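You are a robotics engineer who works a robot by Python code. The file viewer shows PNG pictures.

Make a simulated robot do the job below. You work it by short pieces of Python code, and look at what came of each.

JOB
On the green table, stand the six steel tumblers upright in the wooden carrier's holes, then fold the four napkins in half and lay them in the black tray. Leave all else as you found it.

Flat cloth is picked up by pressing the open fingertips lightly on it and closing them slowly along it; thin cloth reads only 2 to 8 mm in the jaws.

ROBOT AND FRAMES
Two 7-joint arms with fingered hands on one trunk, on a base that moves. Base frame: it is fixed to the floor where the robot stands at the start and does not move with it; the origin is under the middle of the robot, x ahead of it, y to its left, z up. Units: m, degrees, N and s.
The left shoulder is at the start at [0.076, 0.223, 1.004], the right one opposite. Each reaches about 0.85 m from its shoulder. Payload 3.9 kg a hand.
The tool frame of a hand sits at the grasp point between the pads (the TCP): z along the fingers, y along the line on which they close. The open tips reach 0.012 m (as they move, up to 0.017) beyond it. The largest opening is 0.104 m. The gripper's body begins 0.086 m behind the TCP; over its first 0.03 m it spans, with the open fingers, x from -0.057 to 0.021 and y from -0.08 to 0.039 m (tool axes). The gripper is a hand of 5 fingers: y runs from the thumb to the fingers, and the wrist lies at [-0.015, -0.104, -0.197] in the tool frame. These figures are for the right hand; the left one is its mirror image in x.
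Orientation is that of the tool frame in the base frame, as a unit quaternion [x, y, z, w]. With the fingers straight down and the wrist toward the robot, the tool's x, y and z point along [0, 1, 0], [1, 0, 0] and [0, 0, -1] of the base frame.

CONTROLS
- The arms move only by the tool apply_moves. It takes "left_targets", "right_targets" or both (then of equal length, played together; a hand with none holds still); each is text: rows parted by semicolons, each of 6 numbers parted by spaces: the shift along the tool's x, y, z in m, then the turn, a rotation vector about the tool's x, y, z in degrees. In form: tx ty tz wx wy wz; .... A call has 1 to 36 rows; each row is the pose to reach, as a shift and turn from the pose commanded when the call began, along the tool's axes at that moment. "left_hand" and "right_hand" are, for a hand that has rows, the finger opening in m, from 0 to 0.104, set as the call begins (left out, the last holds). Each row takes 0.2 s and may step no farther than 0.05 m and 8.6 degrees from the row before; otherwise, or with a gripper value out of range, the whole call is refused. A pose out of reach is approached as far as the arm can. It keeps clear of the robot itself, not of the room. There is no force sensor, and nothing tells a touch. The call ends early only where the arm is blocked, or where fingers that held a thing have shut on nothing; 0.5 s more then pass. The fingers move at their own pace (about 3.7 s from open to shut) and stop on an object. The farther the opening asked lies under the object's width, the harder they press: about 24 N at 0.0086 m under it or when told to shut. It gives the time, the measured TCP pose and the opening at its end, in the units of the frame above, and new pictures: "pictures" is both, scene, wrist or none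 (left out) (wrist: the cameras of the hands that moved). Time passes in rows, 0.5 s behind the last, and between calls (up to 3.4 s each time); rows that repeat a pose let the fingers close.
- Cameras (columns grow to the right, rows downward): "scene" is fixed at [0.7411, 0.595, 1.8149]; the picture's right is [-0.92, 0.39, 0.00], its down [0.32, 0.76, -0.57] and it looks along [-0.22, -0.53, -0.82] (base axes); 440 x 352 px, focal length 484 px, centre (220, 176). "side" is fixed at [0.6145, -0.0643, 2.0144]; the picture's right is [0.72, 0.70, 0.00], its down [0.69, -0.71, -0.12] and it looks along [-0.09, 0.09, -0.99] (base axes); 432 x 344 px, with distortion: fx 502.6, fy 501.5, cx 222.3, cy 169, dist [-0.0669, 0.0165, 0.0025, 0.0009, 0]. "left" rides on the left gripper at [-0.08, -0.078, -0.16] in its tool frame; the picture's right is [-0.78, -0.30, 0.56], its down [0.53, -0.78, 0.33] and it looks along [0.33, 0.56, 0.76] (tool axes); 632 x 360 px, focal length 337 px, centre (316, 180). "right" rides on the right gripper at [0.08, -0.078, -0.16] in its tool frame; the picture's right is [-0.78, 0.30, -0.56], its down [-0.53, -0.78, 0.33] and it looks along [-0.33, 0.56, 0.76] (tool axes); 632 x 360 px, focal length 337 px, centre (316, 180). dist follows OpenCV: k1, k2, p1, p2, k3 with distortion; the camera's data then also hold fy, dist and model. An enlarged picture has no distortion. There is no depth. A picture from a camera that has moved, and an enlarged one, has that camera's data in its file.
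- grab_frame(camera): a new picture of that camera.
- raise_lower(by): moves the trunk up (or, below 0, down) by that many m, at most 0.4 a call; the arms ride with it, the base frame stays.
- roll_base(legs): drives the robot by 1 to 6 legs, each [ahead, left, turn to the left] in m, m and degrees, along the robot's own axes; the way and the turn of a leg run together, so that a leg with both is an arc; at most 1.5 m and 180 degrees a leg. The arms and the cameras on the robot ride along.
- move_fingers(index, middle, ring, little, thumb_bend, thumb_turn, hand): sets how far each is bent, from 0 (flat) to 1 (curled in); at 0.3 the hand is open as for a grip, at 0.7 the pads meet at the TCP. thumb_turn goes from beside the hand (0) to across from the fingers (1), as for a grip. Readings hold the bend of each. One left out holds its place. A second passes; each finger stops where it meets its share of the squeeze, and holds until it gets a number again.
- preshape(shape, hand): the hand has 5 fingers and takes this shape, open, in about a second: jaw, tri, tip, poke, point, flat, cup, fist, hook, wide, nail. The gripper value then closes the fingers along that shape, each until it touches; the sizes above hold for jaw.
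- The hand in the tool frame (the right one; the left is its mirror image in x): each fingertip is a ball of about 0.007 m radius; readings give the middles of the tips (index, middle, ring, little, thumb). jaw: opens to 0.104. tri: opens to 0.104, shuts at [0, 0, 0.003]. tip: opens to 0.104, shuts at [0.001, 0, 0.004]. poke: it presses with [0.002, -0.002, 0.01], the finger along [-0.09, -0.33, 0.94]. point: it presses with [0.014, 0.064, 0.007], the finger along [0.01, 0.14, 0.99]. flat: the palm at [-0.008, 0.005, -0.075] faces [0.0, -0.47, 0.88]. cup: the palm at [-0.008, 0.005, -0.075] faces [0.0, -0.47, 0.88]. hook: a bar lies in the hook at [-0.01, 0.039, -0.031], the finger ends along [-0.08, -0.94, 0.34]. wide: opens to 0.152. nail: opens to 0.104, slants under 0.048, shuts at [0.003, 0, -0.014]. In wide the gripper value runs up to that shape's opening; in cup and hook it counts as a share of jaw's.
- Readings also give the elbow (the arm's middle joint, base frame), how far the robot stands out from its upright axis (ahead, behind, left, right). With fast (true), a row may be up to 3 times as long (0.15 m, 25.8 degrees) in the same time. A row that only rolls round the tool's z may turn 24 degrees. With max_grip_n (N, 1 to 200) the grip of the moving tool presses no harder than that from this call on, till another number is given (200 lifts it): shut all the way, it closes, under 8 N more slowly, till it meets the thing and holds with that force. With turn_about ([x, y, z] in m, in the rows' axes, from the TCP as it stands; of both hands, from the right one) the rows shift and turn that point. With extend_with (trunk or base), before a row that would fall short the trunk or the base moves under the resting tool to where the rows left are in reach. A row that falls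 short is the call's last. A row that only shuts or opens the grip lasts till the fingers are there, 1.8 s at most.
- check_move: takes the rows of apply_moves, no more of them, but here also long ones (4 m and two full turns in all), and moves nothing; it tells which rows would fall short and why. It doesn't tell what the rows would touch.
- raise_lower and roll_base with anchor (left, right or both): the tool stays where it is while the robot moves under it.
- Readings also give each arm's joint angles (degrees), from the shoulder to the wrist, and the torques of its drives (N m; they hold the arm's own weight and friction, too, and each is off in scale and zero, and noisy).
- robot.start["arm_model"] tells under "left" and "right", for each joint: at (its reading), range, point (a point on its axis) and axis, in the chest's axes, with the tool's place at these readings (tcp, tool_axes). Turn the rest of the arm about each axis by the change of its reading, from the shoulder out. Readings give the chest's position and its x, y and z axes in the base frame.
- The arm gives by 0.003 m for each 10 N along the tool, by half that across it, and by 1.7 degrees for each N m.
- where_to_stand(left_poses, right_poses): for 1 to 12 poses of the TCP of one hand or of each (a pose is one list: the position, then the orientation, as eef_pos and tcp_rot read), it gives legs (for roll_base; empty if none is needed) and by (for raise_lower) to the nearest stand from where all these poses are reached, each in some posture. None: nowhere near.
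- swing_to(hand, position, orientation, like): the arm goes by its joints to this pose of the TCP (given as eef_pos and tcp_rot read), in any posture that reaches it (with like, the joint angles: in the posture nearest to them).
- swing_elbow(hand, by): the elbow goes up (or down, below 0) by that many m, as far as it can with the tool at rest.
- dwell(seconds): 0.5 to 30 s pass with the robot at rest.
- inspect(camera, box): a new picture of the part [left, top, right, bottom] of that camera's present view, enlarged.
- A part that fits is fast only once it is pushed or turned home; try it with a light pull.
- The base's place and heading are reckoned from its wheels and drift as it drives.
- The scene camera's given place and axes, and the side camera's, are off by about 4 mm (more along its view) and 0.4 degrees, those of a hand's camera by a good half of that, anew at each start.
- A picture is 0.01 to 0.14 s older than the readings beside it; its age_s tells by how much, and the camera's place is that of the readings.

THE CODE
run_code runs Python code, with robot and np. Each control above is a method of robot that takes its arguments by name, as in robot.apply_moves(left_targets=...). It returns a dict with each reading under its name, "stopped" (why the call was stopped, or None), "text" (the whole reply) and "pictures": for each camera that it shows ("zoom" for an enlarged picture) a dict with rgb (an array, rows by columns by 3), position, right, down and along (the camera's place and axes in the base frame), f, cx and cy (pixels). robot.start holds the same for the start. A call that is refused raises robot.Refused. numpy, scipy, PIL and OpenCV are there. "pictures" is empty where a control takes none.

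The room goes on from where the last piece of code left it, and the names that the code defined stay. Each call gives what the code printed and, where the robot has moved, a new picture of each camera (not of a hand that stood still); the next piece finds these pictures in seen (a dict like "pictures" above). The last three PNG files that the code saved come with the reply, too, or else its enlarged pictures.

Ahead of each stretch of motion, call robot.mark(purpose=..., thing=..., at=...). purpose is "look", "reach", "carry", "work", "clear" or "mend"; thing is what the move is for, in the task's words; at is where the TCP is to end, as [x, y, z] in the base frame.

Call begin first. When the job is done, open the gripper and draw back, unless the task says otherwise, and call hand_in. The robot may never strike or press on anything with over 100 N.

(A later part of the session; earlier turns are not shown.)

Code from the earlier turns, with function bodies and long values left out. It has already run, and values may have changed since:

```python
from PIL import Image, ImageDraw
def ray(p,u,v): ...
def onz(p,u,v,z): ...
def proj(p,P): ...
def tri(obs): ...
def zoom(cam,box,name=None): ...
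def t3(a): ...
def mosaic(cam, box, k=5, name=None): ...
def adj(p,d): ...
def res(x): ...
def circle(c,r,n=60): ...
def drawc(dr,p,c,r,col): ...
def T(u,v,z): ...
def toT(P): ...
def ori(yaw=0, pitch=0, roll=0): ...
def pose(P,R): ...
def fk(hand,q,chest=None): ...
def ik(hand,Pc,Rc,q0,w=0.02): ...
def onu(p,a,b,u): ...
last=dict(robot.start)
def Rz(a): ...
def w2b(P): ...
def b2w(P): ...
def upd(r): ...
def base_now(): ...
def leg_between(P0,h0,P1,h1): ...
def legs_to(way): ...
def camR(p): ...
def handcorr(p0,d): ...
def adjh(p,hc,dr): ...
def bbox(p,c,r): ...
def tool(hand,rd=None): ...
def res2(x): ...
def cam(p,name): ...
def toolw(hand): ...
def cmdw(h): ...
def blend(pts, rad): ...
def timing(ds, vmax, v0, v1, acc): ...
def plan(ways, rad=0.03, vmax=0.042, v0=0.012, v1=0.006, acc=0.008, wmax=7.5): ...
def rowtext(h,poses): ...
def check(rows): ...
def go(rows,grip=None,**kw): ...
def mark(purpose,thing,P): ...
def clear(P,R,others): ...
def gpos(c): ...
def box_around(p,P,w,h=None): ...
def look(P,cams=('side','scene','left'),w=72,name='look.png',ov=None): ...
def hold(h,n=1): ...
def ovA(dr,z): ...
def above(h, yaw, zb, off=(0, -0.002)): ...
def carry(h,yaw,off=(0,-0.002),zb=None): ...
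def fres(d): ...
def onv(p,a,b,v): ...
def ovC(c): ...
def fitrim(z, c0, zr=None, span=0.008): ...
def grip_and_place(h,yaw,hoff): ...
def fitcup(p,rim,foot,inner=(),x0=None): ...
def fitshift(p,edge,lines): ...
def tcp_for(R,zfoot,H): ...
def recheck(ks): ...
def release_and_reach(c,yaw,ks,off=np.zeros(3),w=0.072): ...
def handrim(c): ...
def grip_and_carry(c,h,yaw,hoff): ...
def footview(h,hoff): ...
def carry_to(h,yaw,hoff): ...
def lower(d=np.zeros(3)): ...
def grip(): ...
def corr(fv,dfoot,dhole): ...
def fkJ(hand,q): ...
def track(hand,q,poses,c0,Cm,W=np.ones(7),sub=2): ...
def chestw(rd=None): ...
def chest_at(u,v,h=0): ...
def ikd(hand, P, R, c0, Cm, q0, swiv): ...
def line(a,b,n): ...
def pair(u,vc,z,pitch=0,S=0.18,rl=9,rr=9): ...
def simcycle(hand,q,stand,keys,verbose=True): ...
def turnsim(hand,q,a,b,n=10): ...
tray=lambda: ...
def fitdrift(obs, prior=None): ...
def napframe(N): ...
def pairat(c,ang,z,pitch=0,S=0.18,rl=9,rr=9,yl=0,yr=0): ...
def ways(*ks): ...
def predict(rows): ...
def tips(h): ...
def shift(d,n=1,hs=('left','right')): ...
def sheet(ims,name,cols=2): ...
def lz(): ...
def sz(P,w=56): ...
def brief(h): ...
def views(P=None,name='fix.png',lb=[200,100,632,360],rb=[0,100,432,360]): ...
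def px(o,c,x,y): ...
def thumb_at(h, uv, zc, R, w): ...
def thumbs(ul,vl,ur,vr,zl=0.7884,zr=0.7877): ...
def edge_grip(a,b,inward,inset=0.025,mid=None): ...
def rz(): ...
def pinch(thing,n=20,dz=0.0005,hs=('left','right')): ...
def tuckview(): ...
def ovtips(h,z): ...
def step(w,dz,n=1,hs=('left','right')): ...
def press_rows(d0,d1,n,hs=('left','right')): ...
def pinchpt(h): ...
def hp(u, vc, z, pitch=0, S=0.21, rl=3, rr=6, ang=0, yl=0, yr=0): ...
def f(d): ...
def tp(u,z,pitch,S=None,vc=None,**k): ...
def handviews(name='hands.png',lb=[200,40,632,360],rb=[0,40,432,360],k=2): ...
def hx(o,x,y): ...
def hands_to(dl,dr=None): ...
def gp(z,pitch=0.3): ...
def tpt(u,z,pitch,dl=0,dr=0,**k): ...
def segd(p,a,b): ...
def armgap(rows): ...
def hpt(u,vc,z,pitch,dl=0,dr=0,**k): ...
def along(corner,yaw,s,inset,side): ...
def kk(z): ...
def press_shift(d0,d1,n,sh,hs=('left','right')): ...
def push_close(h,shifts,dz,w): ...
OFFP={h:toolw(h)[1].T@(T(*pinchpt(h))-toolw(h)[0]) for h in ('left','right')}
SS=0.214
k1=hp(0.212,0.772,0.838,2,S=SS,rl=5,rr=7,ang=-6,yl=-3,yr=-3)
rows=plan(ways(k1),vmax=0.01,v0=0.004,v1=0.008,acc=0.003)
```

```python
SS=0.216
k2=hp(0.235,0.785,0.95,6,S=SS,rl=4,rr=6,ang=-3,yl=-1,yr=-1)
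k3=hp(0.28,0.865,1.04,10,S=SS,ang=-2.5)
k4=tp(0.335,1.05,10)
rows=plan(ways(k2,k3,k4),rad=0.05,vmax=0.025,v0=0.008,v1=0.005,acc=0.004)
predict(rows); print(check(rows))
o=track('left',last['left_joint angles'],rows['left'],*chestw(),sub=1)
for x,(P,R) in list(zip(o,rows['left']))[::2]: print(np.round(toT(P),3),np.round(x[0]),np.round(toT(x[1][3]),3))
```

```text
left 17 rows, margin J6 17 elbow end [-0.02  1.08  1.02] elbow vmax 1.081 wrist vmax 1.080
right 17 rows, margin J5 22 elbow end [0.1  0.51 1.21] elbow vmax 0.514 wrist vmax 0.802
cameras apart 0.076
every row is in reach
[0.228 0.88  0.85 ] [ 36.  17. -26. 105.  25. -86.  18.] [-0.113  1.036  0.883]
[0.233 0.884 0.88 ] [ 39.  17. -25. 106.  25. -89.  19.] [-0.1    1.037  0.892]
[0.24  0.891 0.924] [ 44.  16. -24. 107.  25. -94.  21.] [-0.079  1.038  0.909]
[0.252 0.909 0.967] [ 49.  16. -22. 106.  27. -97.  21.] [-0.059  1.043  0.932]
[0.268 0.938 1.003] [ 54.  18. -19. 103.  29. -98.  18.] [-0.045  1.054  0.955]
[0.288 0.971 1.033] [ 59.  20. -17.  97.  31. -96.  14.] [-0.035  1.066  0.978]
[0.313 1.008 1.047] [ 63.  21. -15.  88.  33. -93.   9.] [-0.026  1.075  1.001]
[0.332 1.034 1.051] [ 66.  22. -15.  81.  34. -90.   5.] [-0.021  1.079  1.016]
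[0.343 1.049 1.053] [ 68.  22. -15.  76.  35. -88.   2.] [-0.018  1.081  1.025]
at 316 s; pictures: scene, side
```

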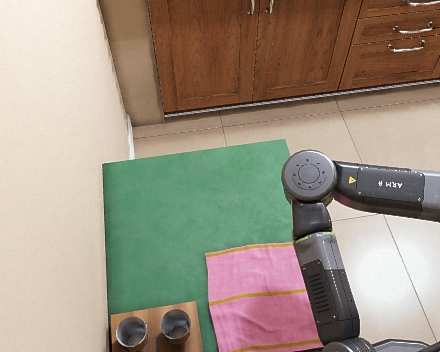

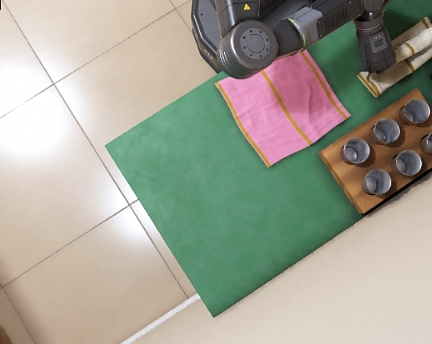

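```python
k3=hp(0.27,0.85,1.035,10,S=SS,ang=-2.5)
rows=plan(ways(k2,k3),rad=0.05,vmax=0.022,v0=0.008,v1=0.006,acc=0.004)
predict(rows); ck=check(rows); print(ck)
if ck.startswith('every'):
    mark('carry','white napkin',k4['right'][0])
    r=go(rows); brief('left');brief('right')
    hv=handviews()
    zs=cam(zoom('side',[352,0,432,100]),'side'); Image.fromarray(zs['rgb']).resize((zs['rgb'].shape[1]*2,zs['rgb'].shape[0]*2)).save('side.png')
```

```text
left 13 rows, margin J6 16 elbow end [-0.03  1.06  0.98] elbow vmax 1.062 wrist vmax 0.990
right 13 rows, margin J5 22 elbow end [0.09 0.41 1.21] elbow vmax 0.411 wrist vmax 0.712
cameras apart 0.076
every row is in reach
left 13 rows; at [0.2772 0.9581 1.0378] off [-0.5 -0.3 -0.2] deg 0.24 w 0.0042 q [58.6, 18.9, -17.5, 100.9, 30.5, -99.3, 16.7] elbow [-0.033  1.062  0.977]
right 13 rows; at [0.2672 0.7417 1.0377] off [-0.4  0.4  0.3] deg 0.23 w 0.007 q [105.6, 24.3, -91.2, 103.8, -125.6, 85.9, -87.1] elbow [0.095 0.41  1.204]
["left joints allow a turn about the tool's z of: [120.0, -40.0]", "right joints allow a turn about the tool's z of: [290.0, -60.0]"]
   index [0.2812 0.956  1.0358] thumb [0.2673 0.9589 1.0339] tq [19.18, 0.65, 3.24, 6.19]
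   index [0.2742 0.7421 1.0361] thumb [0.2593 0.7424 1.0351] tq [15.85, 0.13, 6.49, -0.69]
at 320 s; pictures: scene, right, left, side, hands.png, side.png
```

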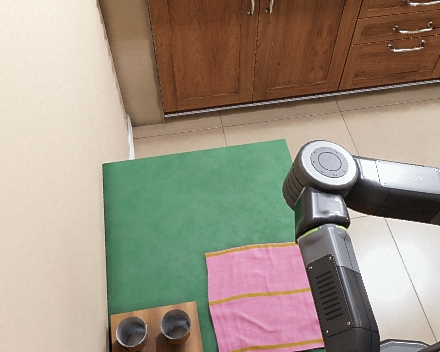

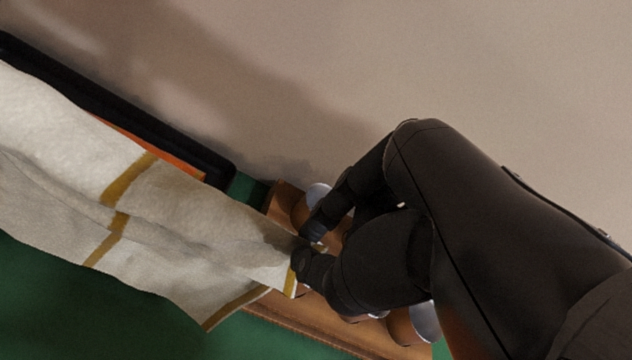

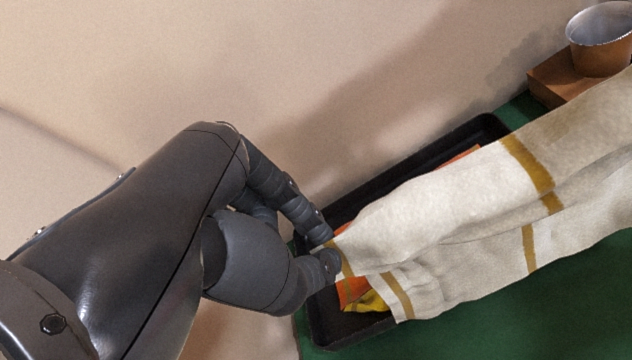

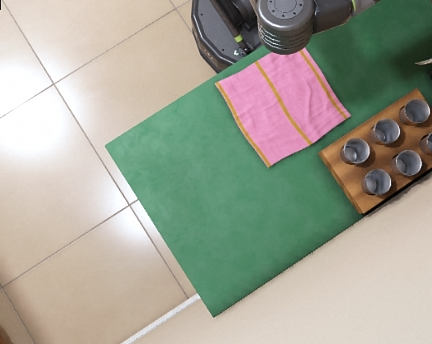

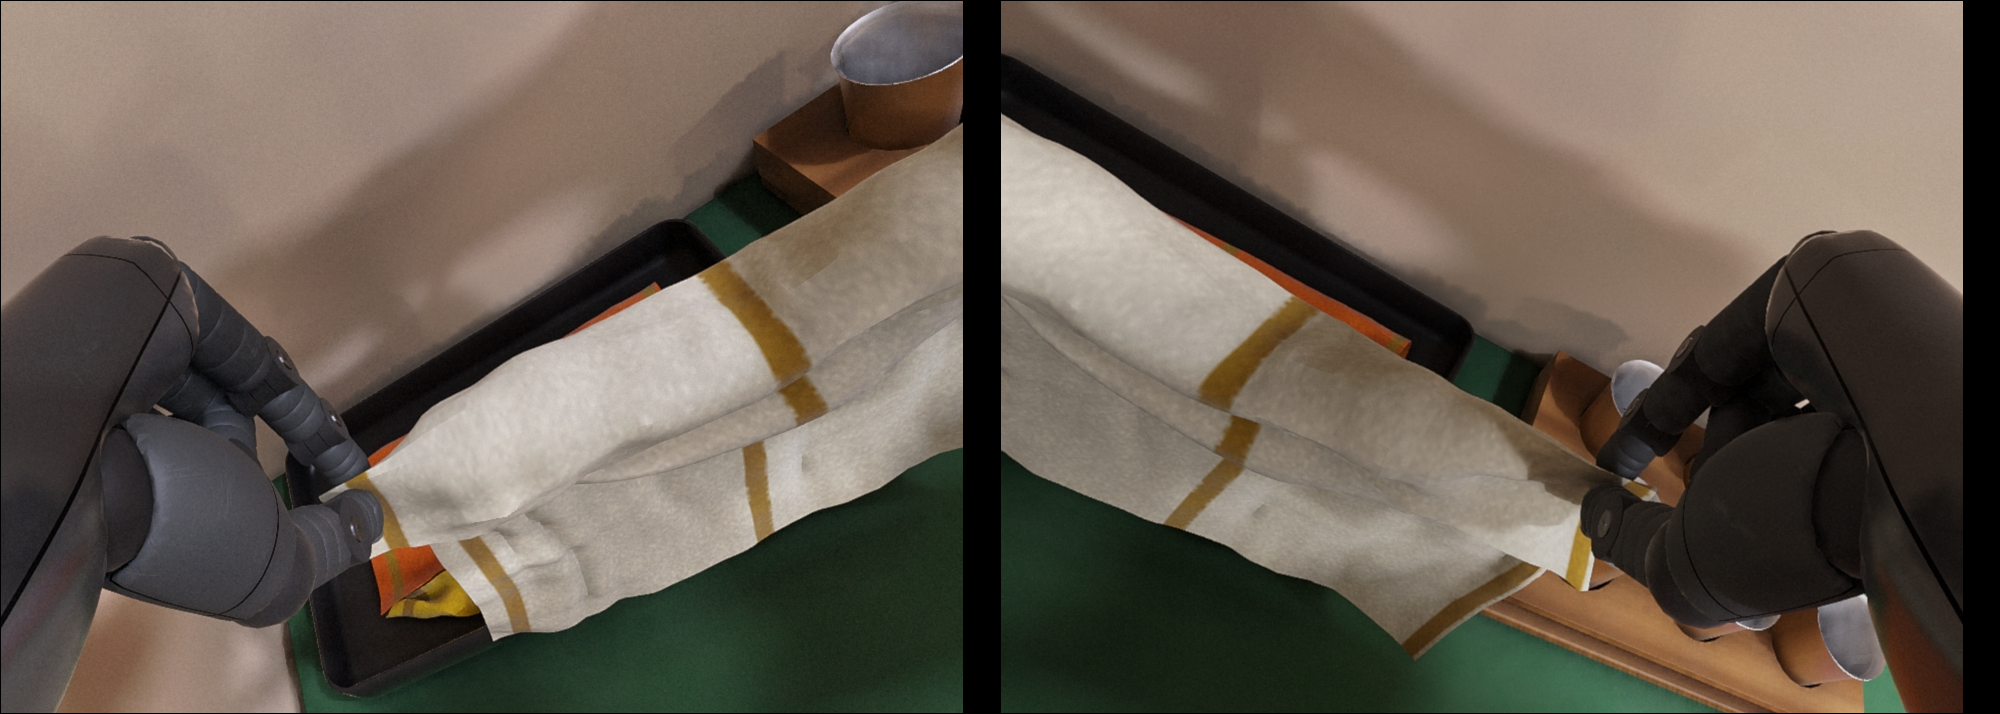

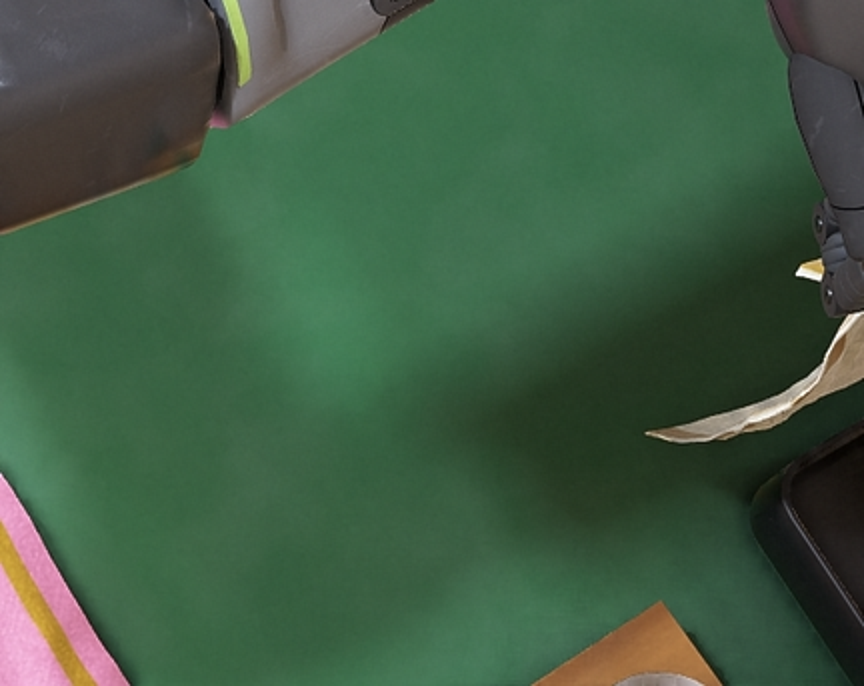

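```python
def t2(n,a,b): 
    X,e=tri([a,b]); print(n,np.round(toT(X),4),e); return toT(X)
t2('bottom mid',hx(hv,765,537),hx(hv,1173,528))
t2('cuff edge mid',hx(hv,815,419),hx(hv,1229,456))
t2('cuff crease',hx(hv,795,380),hx(hv,1213,402))
t2('top mid',hx(hv,712,266),hx(hv,1307,303))
t2('bottom R',hx(hv,1415,660),(zs,645/2,434/2))
t2('stub R',hx(hv,1587,591),(zs,795/2,274/2))
for z in (0.81,0.825,0.84): print(z,np.round(toT(onz(*hx(hv,494,641),z)),3))
print(pinchpt('left'),pinchpt('right'))
```

```text
bottom mid [0.2715 0.861  0.8503] [0.0012, 0.0012]
cuff edge mid [0.2554 0.8413 0.9765] [0.0002, 0.0002]
cuff crease [0.251  0.8464 1.013 ] [0.0002, 0.0002]
top mid [0.2877 0.8419 1.0177] [0.0007, 0.0007]
bottom R [0.2559 0.7418 0.8454] [0.0004, 0.0004]
stub R [0.2503 0.7308 1.0001] [0.0006, 0.0006]
0.81 [0.299 1.004 0.81 ]
0.825 [0.294 0.999 0.825]
0.84 [0.289 0.994 0.84 ]
[0.2743 0.9575 1.0348] [0.2668 0.7423 1.0356]
at 320 s; pictures: none, as the robot has not moved
```

```python
def hq(u,z,pitch,vc=0.755,**k): return hp(u,vc,z,pitch,S=SS,ang=0,**k)
ks=[hq(0.268,0.985,8,vc=0.765),hq(0.262,0.966,7),hq(0.225,0.95,5),hq(0.17,0.895,2),hq(0.135,0.853,0)]
rows=plan(ways(*ks),rad=0.015,vmax=0.018,v0=0.01,v1=0.008,acc=0.004)
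predict(rows); ck=check(rows); print(ck)
if ck.startswith('every'):
    mark('mend','white napkin',ks[-1]['right'][0])
    r=go(rows); brief('left');brief('right')
    hv=handviews()
    zs=cam(zoom('side',[332,0,432,110]),'side'); Image.fromarray(zs['rgb']).resize((zs['rgb'].shape[1]*2,zs['rgb'].shape[0]*2)).save('side.png')
print(base_now())
```

```text
left 18 rows, margin J6 12 elbow end [-0.15  1.04  0.86] elbow vmax 1.057 wrist vmax 0.979
right 18 rows, margin J4 13 elbow end [0.06 0.31 1.11] elbow vmax 0.401 wrist vmax 0.701
cameras apart 0.076
every row is in reach
left 18 rows; at [0.1388 0.8635 0.8553] off [ 0.3 -0.4 -0.1] deg 0.33 w 0.0018 q [30.3, 21.1, -33.0, 124.4, 17.9, -99.2, 36.0] elbow [-0.146  1.053  0.872]
right 18 rows; at [0.138  0.6461 0.855 ] off [ 0.1 -0.4  0. ] deg 0.1 w 0.007 q [87.1, 42.3, -103.3, 131.5, -143.4, 83.1, -73.0] elbow [0.061 0.314 1.107]
["left joints allow a turn about the tool's z of: [230.0, -30.0]", "right joints allow a turn about the tool's z of: [280.0, -60.0]"]
   index [0.1431 0.8617 0.8515] thumb [0.1292 0.8636 0.8526] tq [13.71, 0.78, 3.74, 6.38]
   index [0.1446 0.6468 0.8523] thumb [0.1298 0.6464 0.8538] tq [12.96, 0.4, 5.48, 2.3]
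(array([0.1381, 0.6328, 0.    ]), np.float64(-0.08252355561751648))
at 325 s; pictures: scene, right, left, side, hands.png, side.png
```

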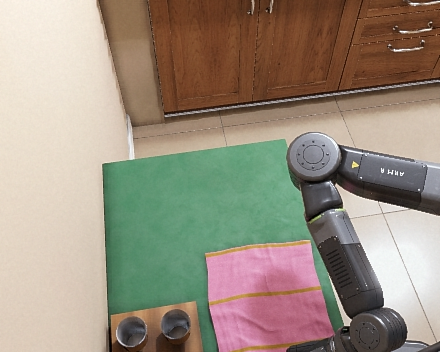

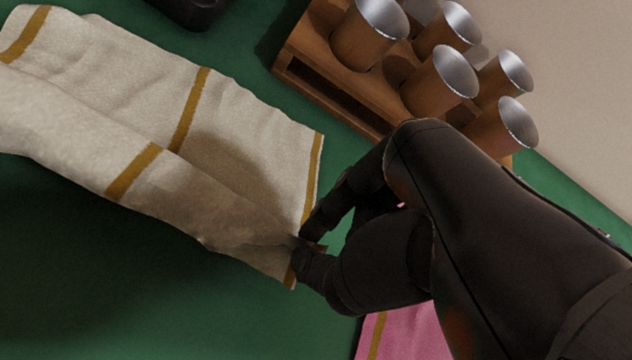

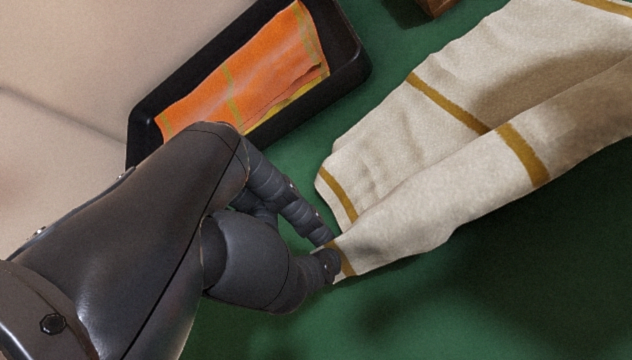

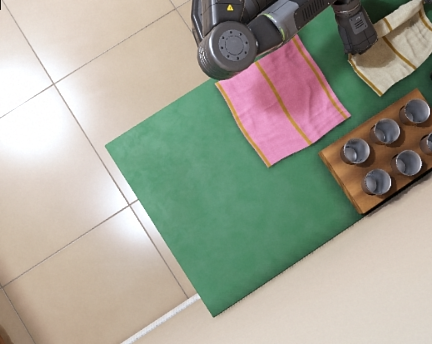

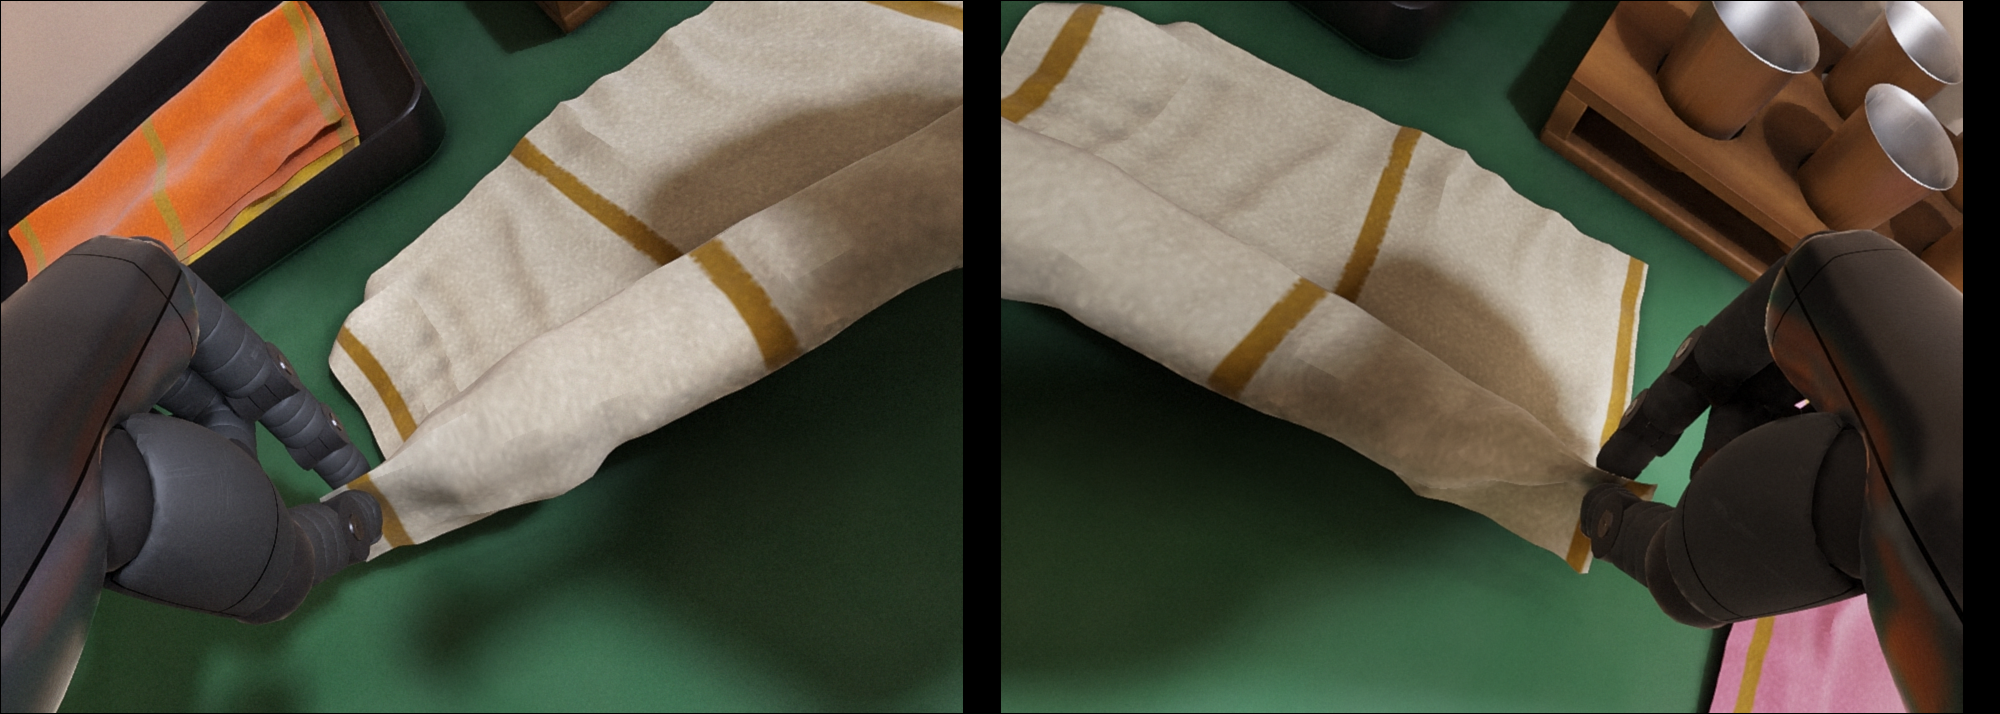

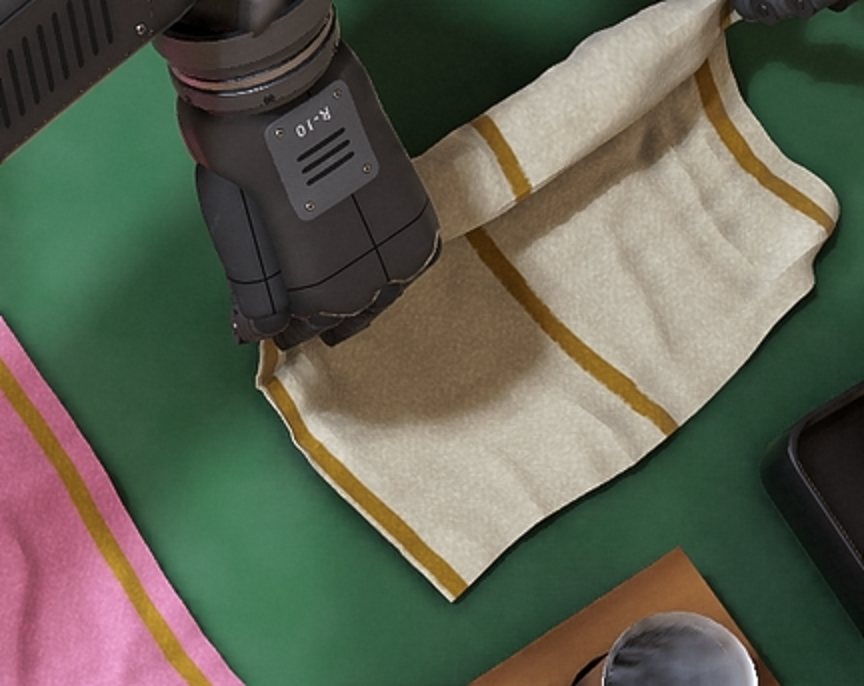

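```python
for n,p in [('FR',(455,601)),('fm',(672,433)),('FLfold',(838,215))]: print(n,np.round(toT(onz(zs,p[0]/2,p[1]/2,.784)),4))
ks=[hq(0.098,0.827,-2),hq(0.100,0.80,-4),hq(0.097,0.7935,-4),hq(0.08,0.793,-4)]
rows=plan(ways(*ks),rad=0.005,vmax=0.011,v0=0.008,v1=0.004,acc=0.004)
predict(rows); ck=check(rows); print(ck)
if ck.startswith('every'):
    r=go(rows); brief('left');brief('right')
    hv=handviews()
    zs=cam(zoom('side',[322,0,432,110]),'side'); Image.fromarray(zs['rgb']).resize((zs['rgb'].shape[1]*2,zs['rgb'].shape[0]*2)).save('side.png')
```

```text
FR [0.2763 0.6492 0.784 ]
fm [0.2669 0.767  0.784 ]
FLfold [0.2279 0.8814 0.784 ]
left 10 rows, margin J4 16 elbow end [-0.21  1.07  0.85] elbow vmax 1.065 wrist vmax 0.889
right 10 rows, margin J4 10 elbow end [0.06 0.32 1.07] elbow vmax 0.324 wrist vmax 0.611
cameras apart 0.076
every row is in reach
left 10 rows; at [0.0835 0.8633 0.7955] off [-0.1 -0.5  0.3] deg 0.35 w 0.001 q [18.7, 25.0, -35.0, 128.4, 14.1, -94.5, 38.1] elbow [-0.208  1.065  0.854]
right 10 rows; at [0.0821 0.6463 0.7945] off [-0.8  0.1 -0.3] deg 0.18 w 0.007 q [79.1, 40.2, -109.2, 133.8, -151.8, 84.3, -65.7] elbow [0.059 0.323 1.069]
["left joints allow a turn about the tool's z of: [240.0, -50.0]", "right joints allow a turn about the tool's z of: [280.0, -70.0]"]
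   index [0.0876 0.8614 0.7914] thumb [0.072  0.8634 0.793 ] tq [9.75, 0.81, 3.24, 7.38]
   index [0.0885 0.647  0.7913] thumb [0.0739 0.6467 0.7939] tq [11.32, 0.88, 4.65, 3.95]
at 327 s; pictures: scene, right, left, side, hands.png, side.png
```

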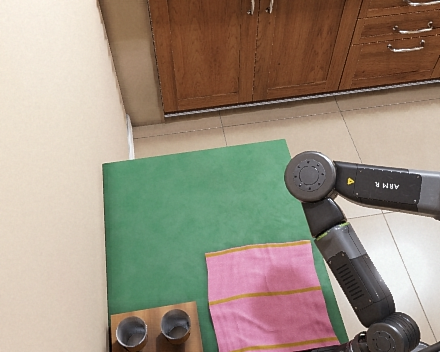

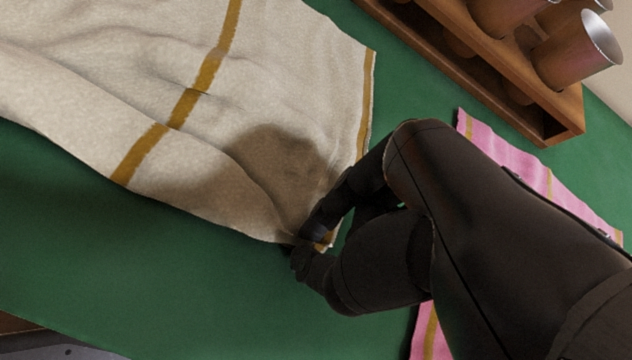

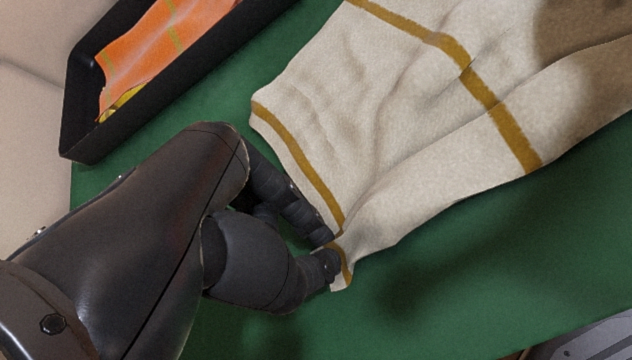

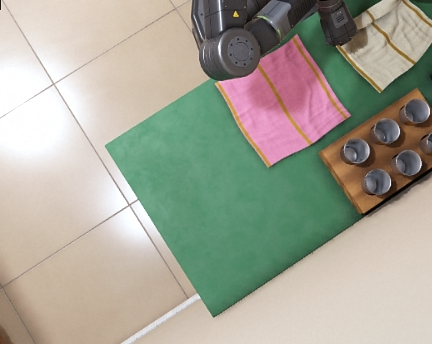

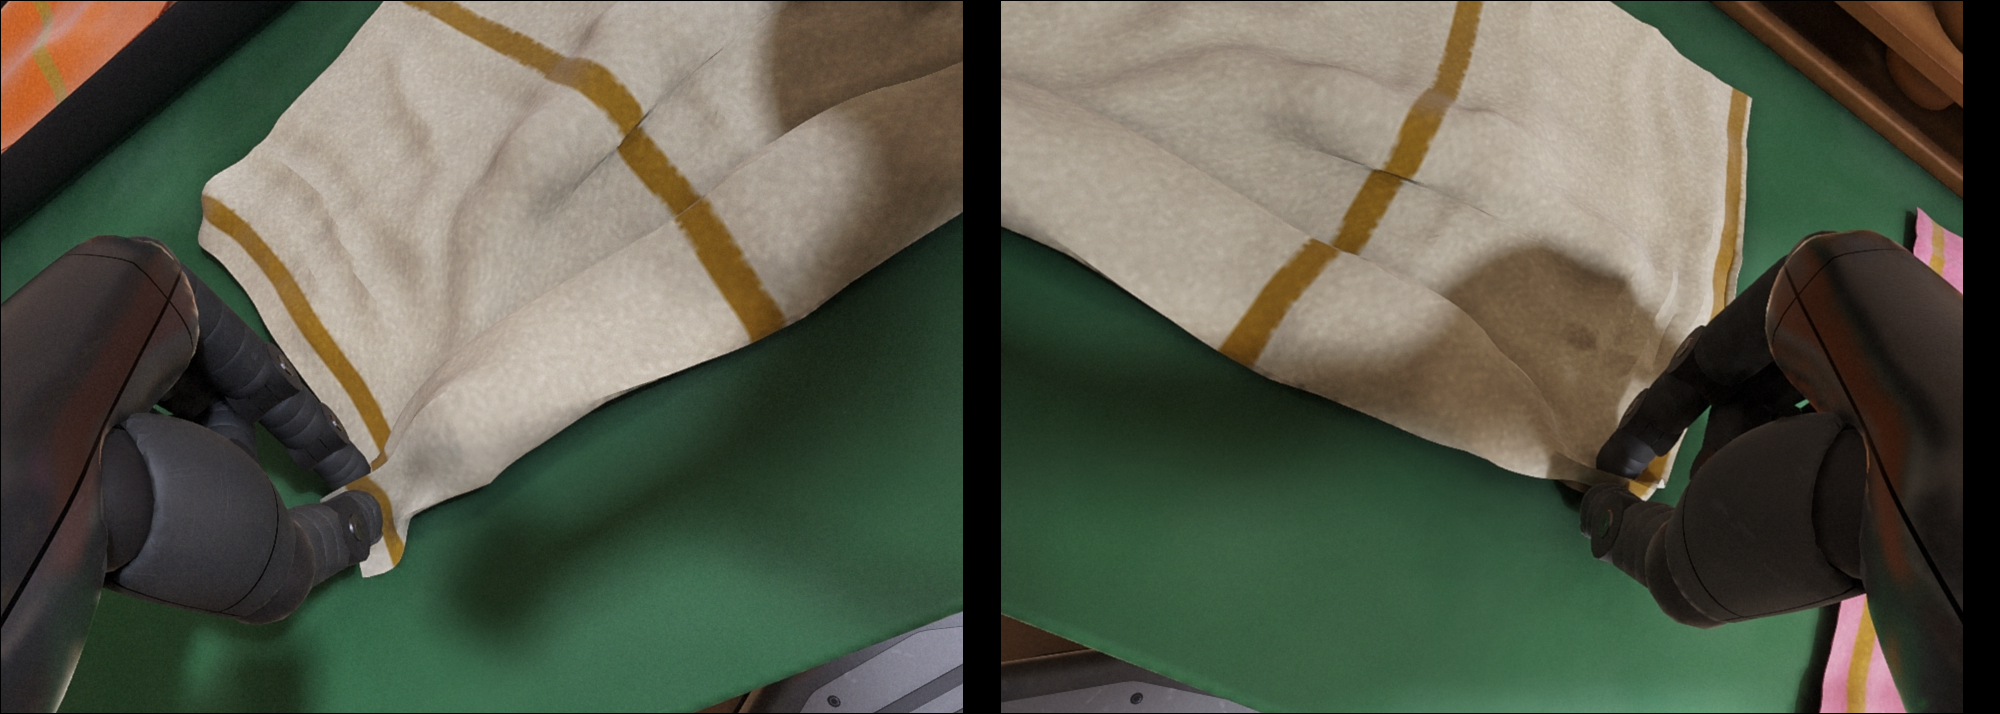

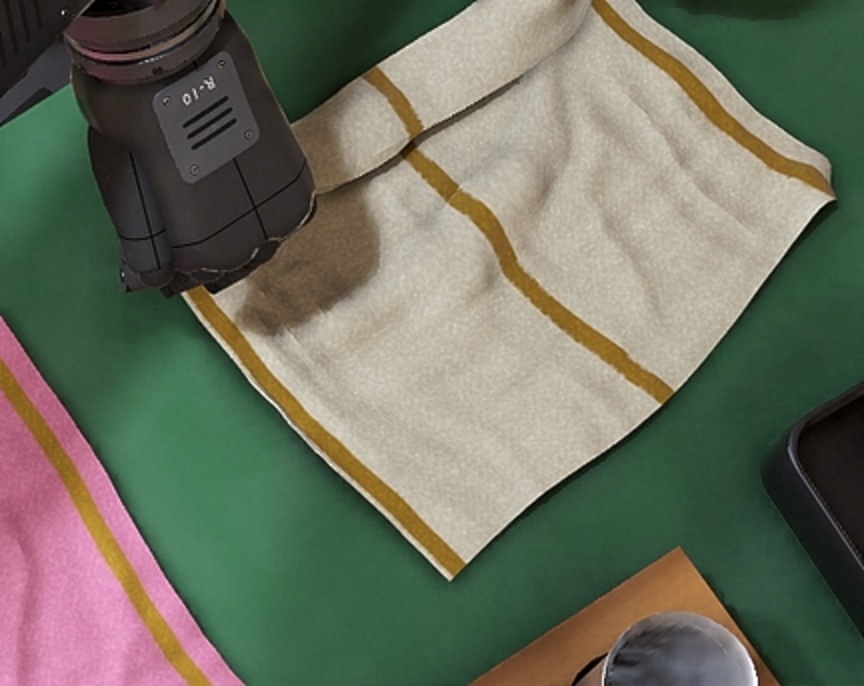

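```python
for n,p in [('FR',(451,581)),('fm',(668,400)),('f1',(740,325)),('f2',(790,245)),('FLfold',(836,200)),('l1',(828,165)),('l2',(770,135)),('l3',(700,62)),('l4',(640,3)),('r1',(340,470)),('r2',(250,380)),('r3',(185,295))]: print(n,np.round(toT(onz(zs,p[0]/2,p[1]/2,.784)),4))
z1=zoom('left',[225,70,325,150])['rgb']; z2=zoom('side',[402,5,432,40])['rgb']
S_=Image.new('RGB',(1900,720)); S_.paste(Image.fromarray(z1).resize((z1.shape[1]*3//2,z1.shape[0]*3//2)),(0,0)); S_.paste(Image.fromarray(z2).resize((z2.shape[1]*2,z2.shape[0]*2)),(1000,0)); S_.save('film.png')
```

```text
FR [0.2685 0.6527 0.784 ]
fm [0.2544 0.7739 0.784 ]
f1 [0.2444 0.8184 0.784 ]
f2 [0.2275 0.8567 0.784 ]
FLfold [0.222  0.8846 0.784 ]
l1 [0.2077 0.8909 0.784 ]
l2 [0.1836 0.8782 0.784 ]
l3 [0.141  0.8723 0.784 ]
l4 [0.1057 0.8664 0.784 ]
r1 [0.2042 0.6413 0.784 ]
r2 [0.1517 0.6321 0.784 ]
r3 [0.1064 0.6303 0.784 ]
at 327 s; pictures: film.png
```

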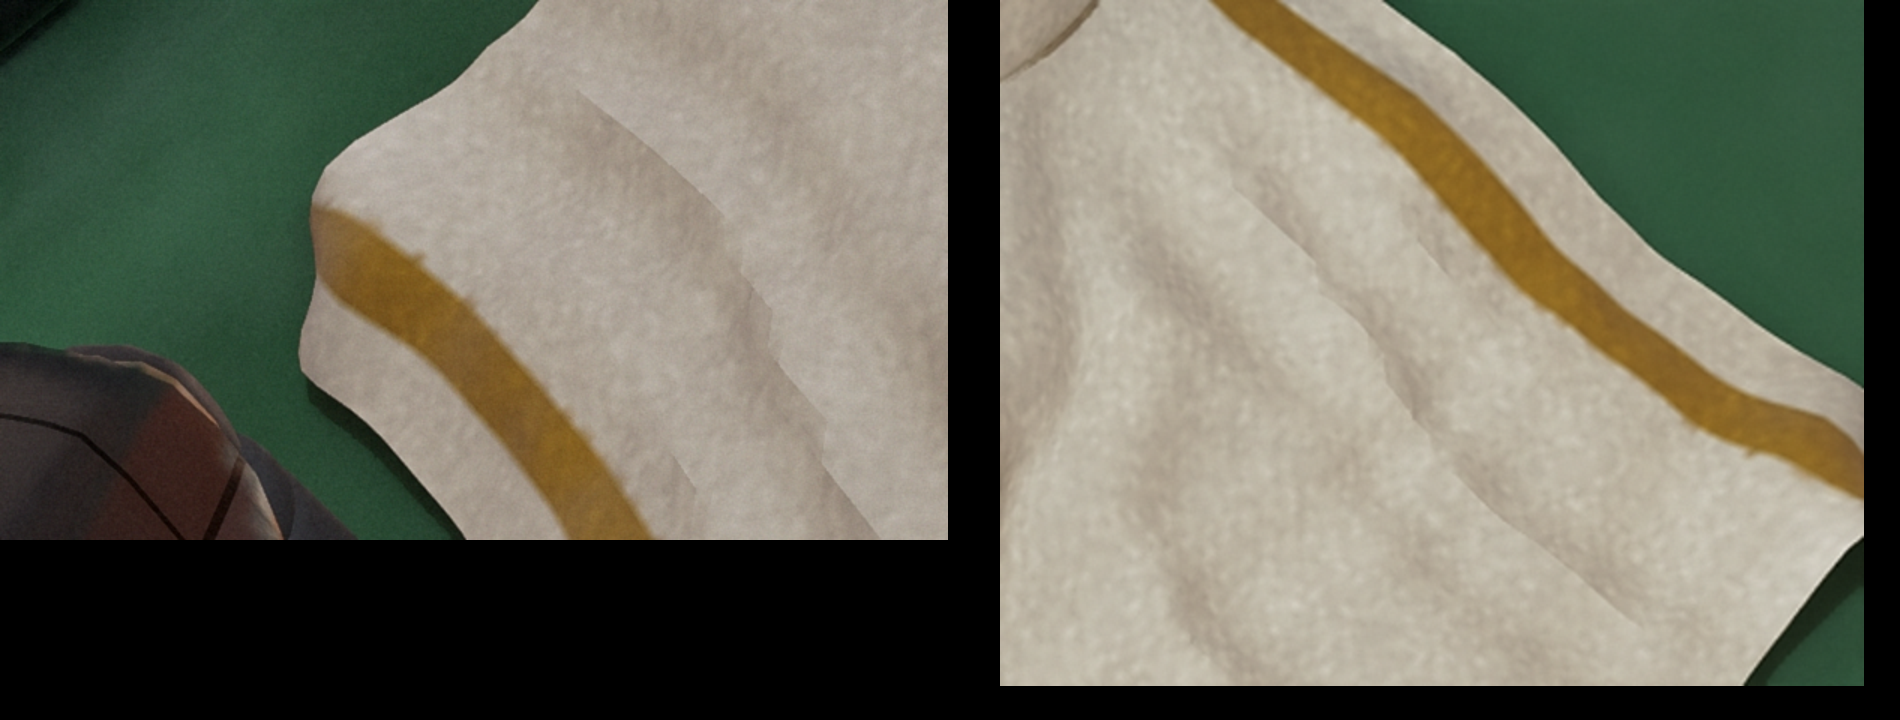

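```python
a1=hq(0.072,0.795,-3); a2=hq(0.078,0.83,-1)
hov={'left':(T(0.125,0.858,0.835),ori(8,0.3,-6)),'right':(T(0.138,0.646,0.835),ori(6,0.3,8))}
rows={h:line(cmdw(h),a1[h],4)+line(a1[h],a2[h],3)+line(a2[h],hov[h],4) for h in ('left','right')}
predict(rows); ck=check(rows); print(ck)
if ck.startswith('every'):
    mark('reach','white napkin',T(0.143,0.646,0.791))
    r=go(rows,{'left':0.07,'right':0.07}); brief('left');brief('right')
    hv=handviews()
    zs=cam(zoom('side',[322,0,432,110]),'side'); Image.fromarray(zs['rgb']).resize((zs['rgb'].shape[1]*2,zs['rgb'].shape[0]*2)).save('side.png')
```

```text
left 11 rows, margin J4 11 elbow end [-0.17  1.04  0.86] elbow vmax 1.067 wrist vmax 0.889
right 11 rows, margin J4 6 elbow end [0.05 0.3  1.1 ] elbow vmax 0.326 wrist vmax 0.611
cameras apart 0.076
every row is in reach
left 11 rows; at [0.1251 0.8577 0.835 ] off [ 0.  -0.3 -0. ] deg 0.08 w 0.0696 q [24.7, 20.1, -33.7, 126.5, 10.6, -98.2, 43.8] elbow [-0.171  1.044  0.856]
right 11 rows; at [0.1378 0.6453 0.8357] off [-0.4 -0.6  0.7] deg 0.38 w 0.0703 q [85.3, 45.8, -105.8, 130.8, -148.1, 73.9, -77.0] elbow [0.049 0.298 1.1  ]
["left joints allow a turn about the tool's z of: [240.0, -30.0]", "right joints allow a turn about the tool's z of: [290.0, -60.0]"]
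   index [0.1663 0.8634 0.8314] thumb [0.0832 0.8513 0.8316] tq [10.61, 0.22, 3.3, 7.18]
   index [0.1794 0.6498 0.8315] thumb [0.0955 0.6414 0.8331] tq [11.91, 0.7, 5.56, 3.17]
at 330 s; pictures: scene, right, left, side, hands.png, side.png
```

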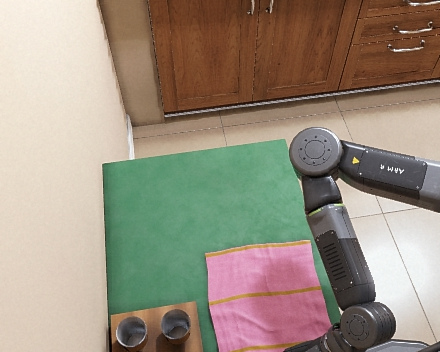

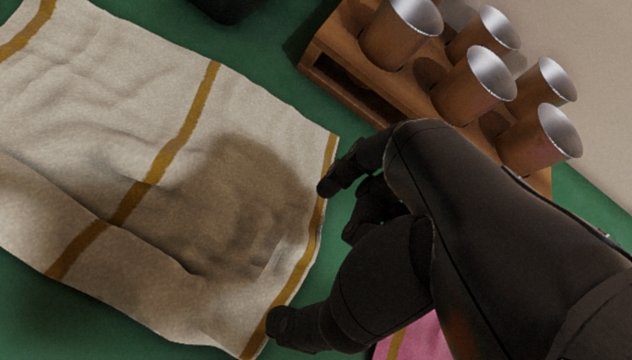

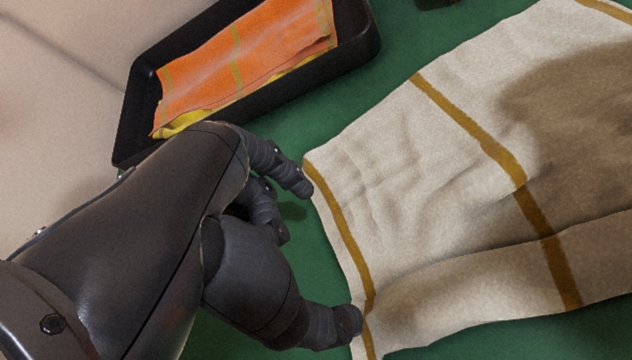

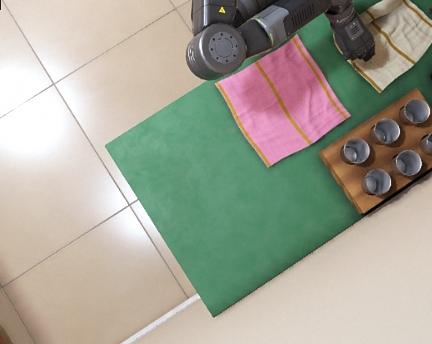

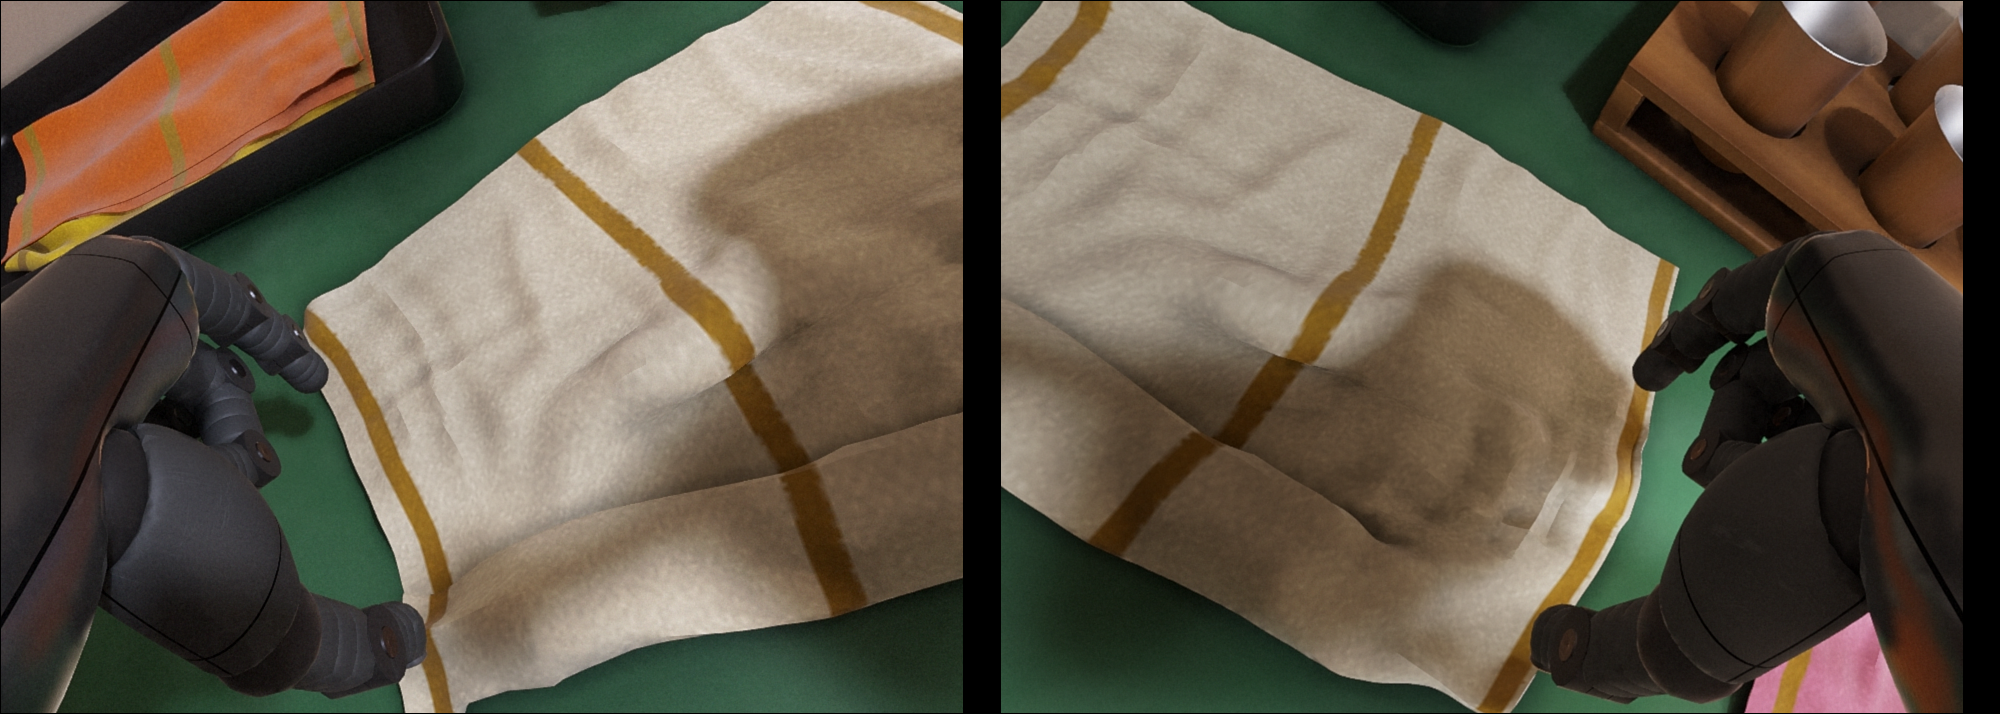

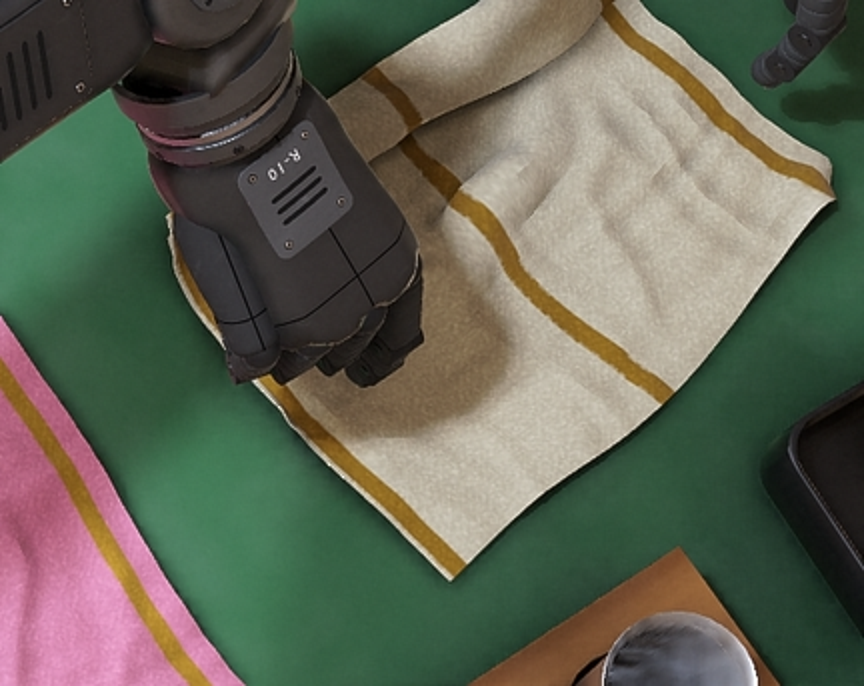

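```python
HL=[(303,335),(322,392),(342,437),(370,505),(394,560),(403,597),(402,690),(405,712)]
HR=[(1680,268),(1668,325),(1652,400),(1641,480),(1626,525),(1590,578),(1568,604),(1535,678),(1513,712)]
for H in (HL,HR):
    Pp=np.array([toT(onz(*hx(hv,*p),0.784))[:2] for p in H]); print(np.round(Pp,4).tolist(),np.round(np.r_[0,np.cumsum(np.linalg.norm(np.diff(Pp,axis=0),axis=1))],3))
t2('roll near',hx(hv,848,611),hx(hv,1107,549)); t2('roll far',hx(hv,798,469),hx(hv,1212,437)); t2('wave',hx(hv,738,369),hx(hv,1300,358)); t2('fm',hx(hv,527,144),hx(hv,1432,118))
z1=zoom('left',[330,270,450,360])['rgb']; z2=zoom('right',[190,270,310,360])['rgb']; sheet([z1,z2],'film.png')
```

```text
[[0.217, 0.8851], [0.187, 0.8814], [0.1648, 0.8767], [0.1354, 0.8713], [0.1142, 0.8669], [0.1017, 0.8666], [0.0749, 0.8738], [0.0688, 0.8744]] [0.    0.03  0.053 0.083 0.104 0.117 0.145 0.151]
[[0.2674, 0.65], [0.2359, 0.6431], [0.1993, 0.6352], [0.1668, 0.6257], [0.1485, 0.624], [0.1254, 0.628], [0.1143, 0.6312], [0.0902, 0.6308], [0.0792, 0.6326]] [0.    0.032 0.07  0.104 0.122 0.145 0.157 0.181 0.192]
roll near [0.0674 0.7507 0.7817] [0.0008, 0.0008]
roll far [0.101  0.7469 0.7967] [0.0006, 0.0006]
wave [0.1357 0.7458 0.7879] [0.0001, 0.0001]
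fm [0.2514 0.771  0.7884] [0.0008, 0.0008]
at 330 s; pictures: film.png
```

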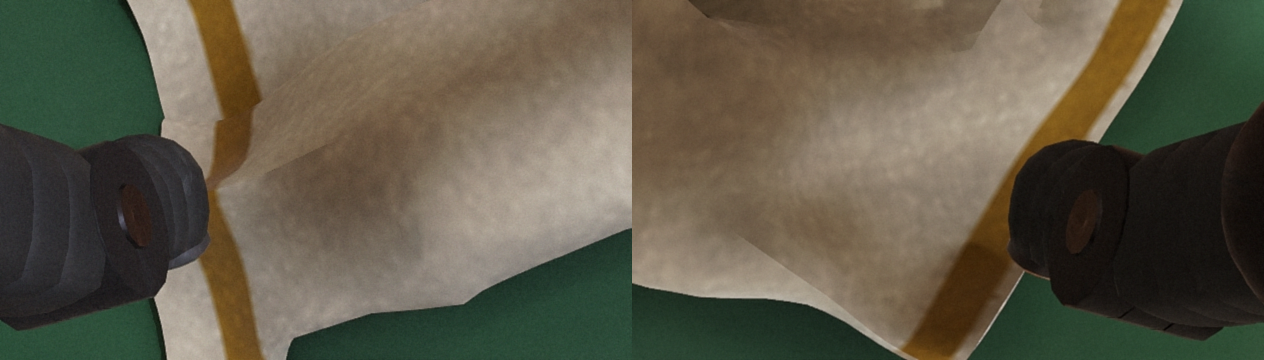

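```python
def kk(z): return {'left':(T(0.146,0.8610,z),ori(10,0.5,-6)),'right':(T(0.137,0.6425,z),ori(-2,0.5,8))}
rows=plan(ways(kk(0.812),kk(0.7903)),rad=0.008,vmax=0.012,v0=0.01,v1=0.003,acc=0.004)
predict(rows)
r=go(rows,{'left':0.06,'right':0.063}); brief('left');brief('right')
tuckview()
```

```text
left 6 rows, margin J6 19 elbow end [-0.18  1.04  0.85] elbow vmax 1.042 wrist vmax 0.878
right 6 rows, margin J5 8 elbow end [0.05 0.31 1.07] elbow vmax 0.314 wrist vmax 0.604
cameras apart 0.077
left 6 rows; at [0.1461 0.8604 0.7926] off [-0.  -0.6  2.3] deg 0.42 w 0.0595 q [22.3, 19.8, -34.7, 119.0, 7.2, -89.3, 44.5] elbow [-0.183  1.04   0.85 ]
right 6 rows; at [0.1361 0.6425 0.7927] off [-0.8  0.2  2.4] deg 0.43 w 0.0633 q [79.7, 42.3, -108.6, 127.4, -155.2, 77.9, -67.5] elbow [0.054 0.314 1.073]
["left joints allow a turn about the tool's z of: [230.0, -50.0]", "right joints allow a turn about the tool's z of: [290.0, -80.0]"]
   index [0.1827 0.8665 0.7894] thumb [0.1094 0.8535 0.7891] tq [10.19, 0.35, 2.5, 5.63]
   index [0.1748 0.6419 0.789 ] thumb [0.097 0.644 0.789] tq [10.9, 0.37, 3.81, 2.73]
at 332 s; pictures: scene, right, left, side, film.png
```

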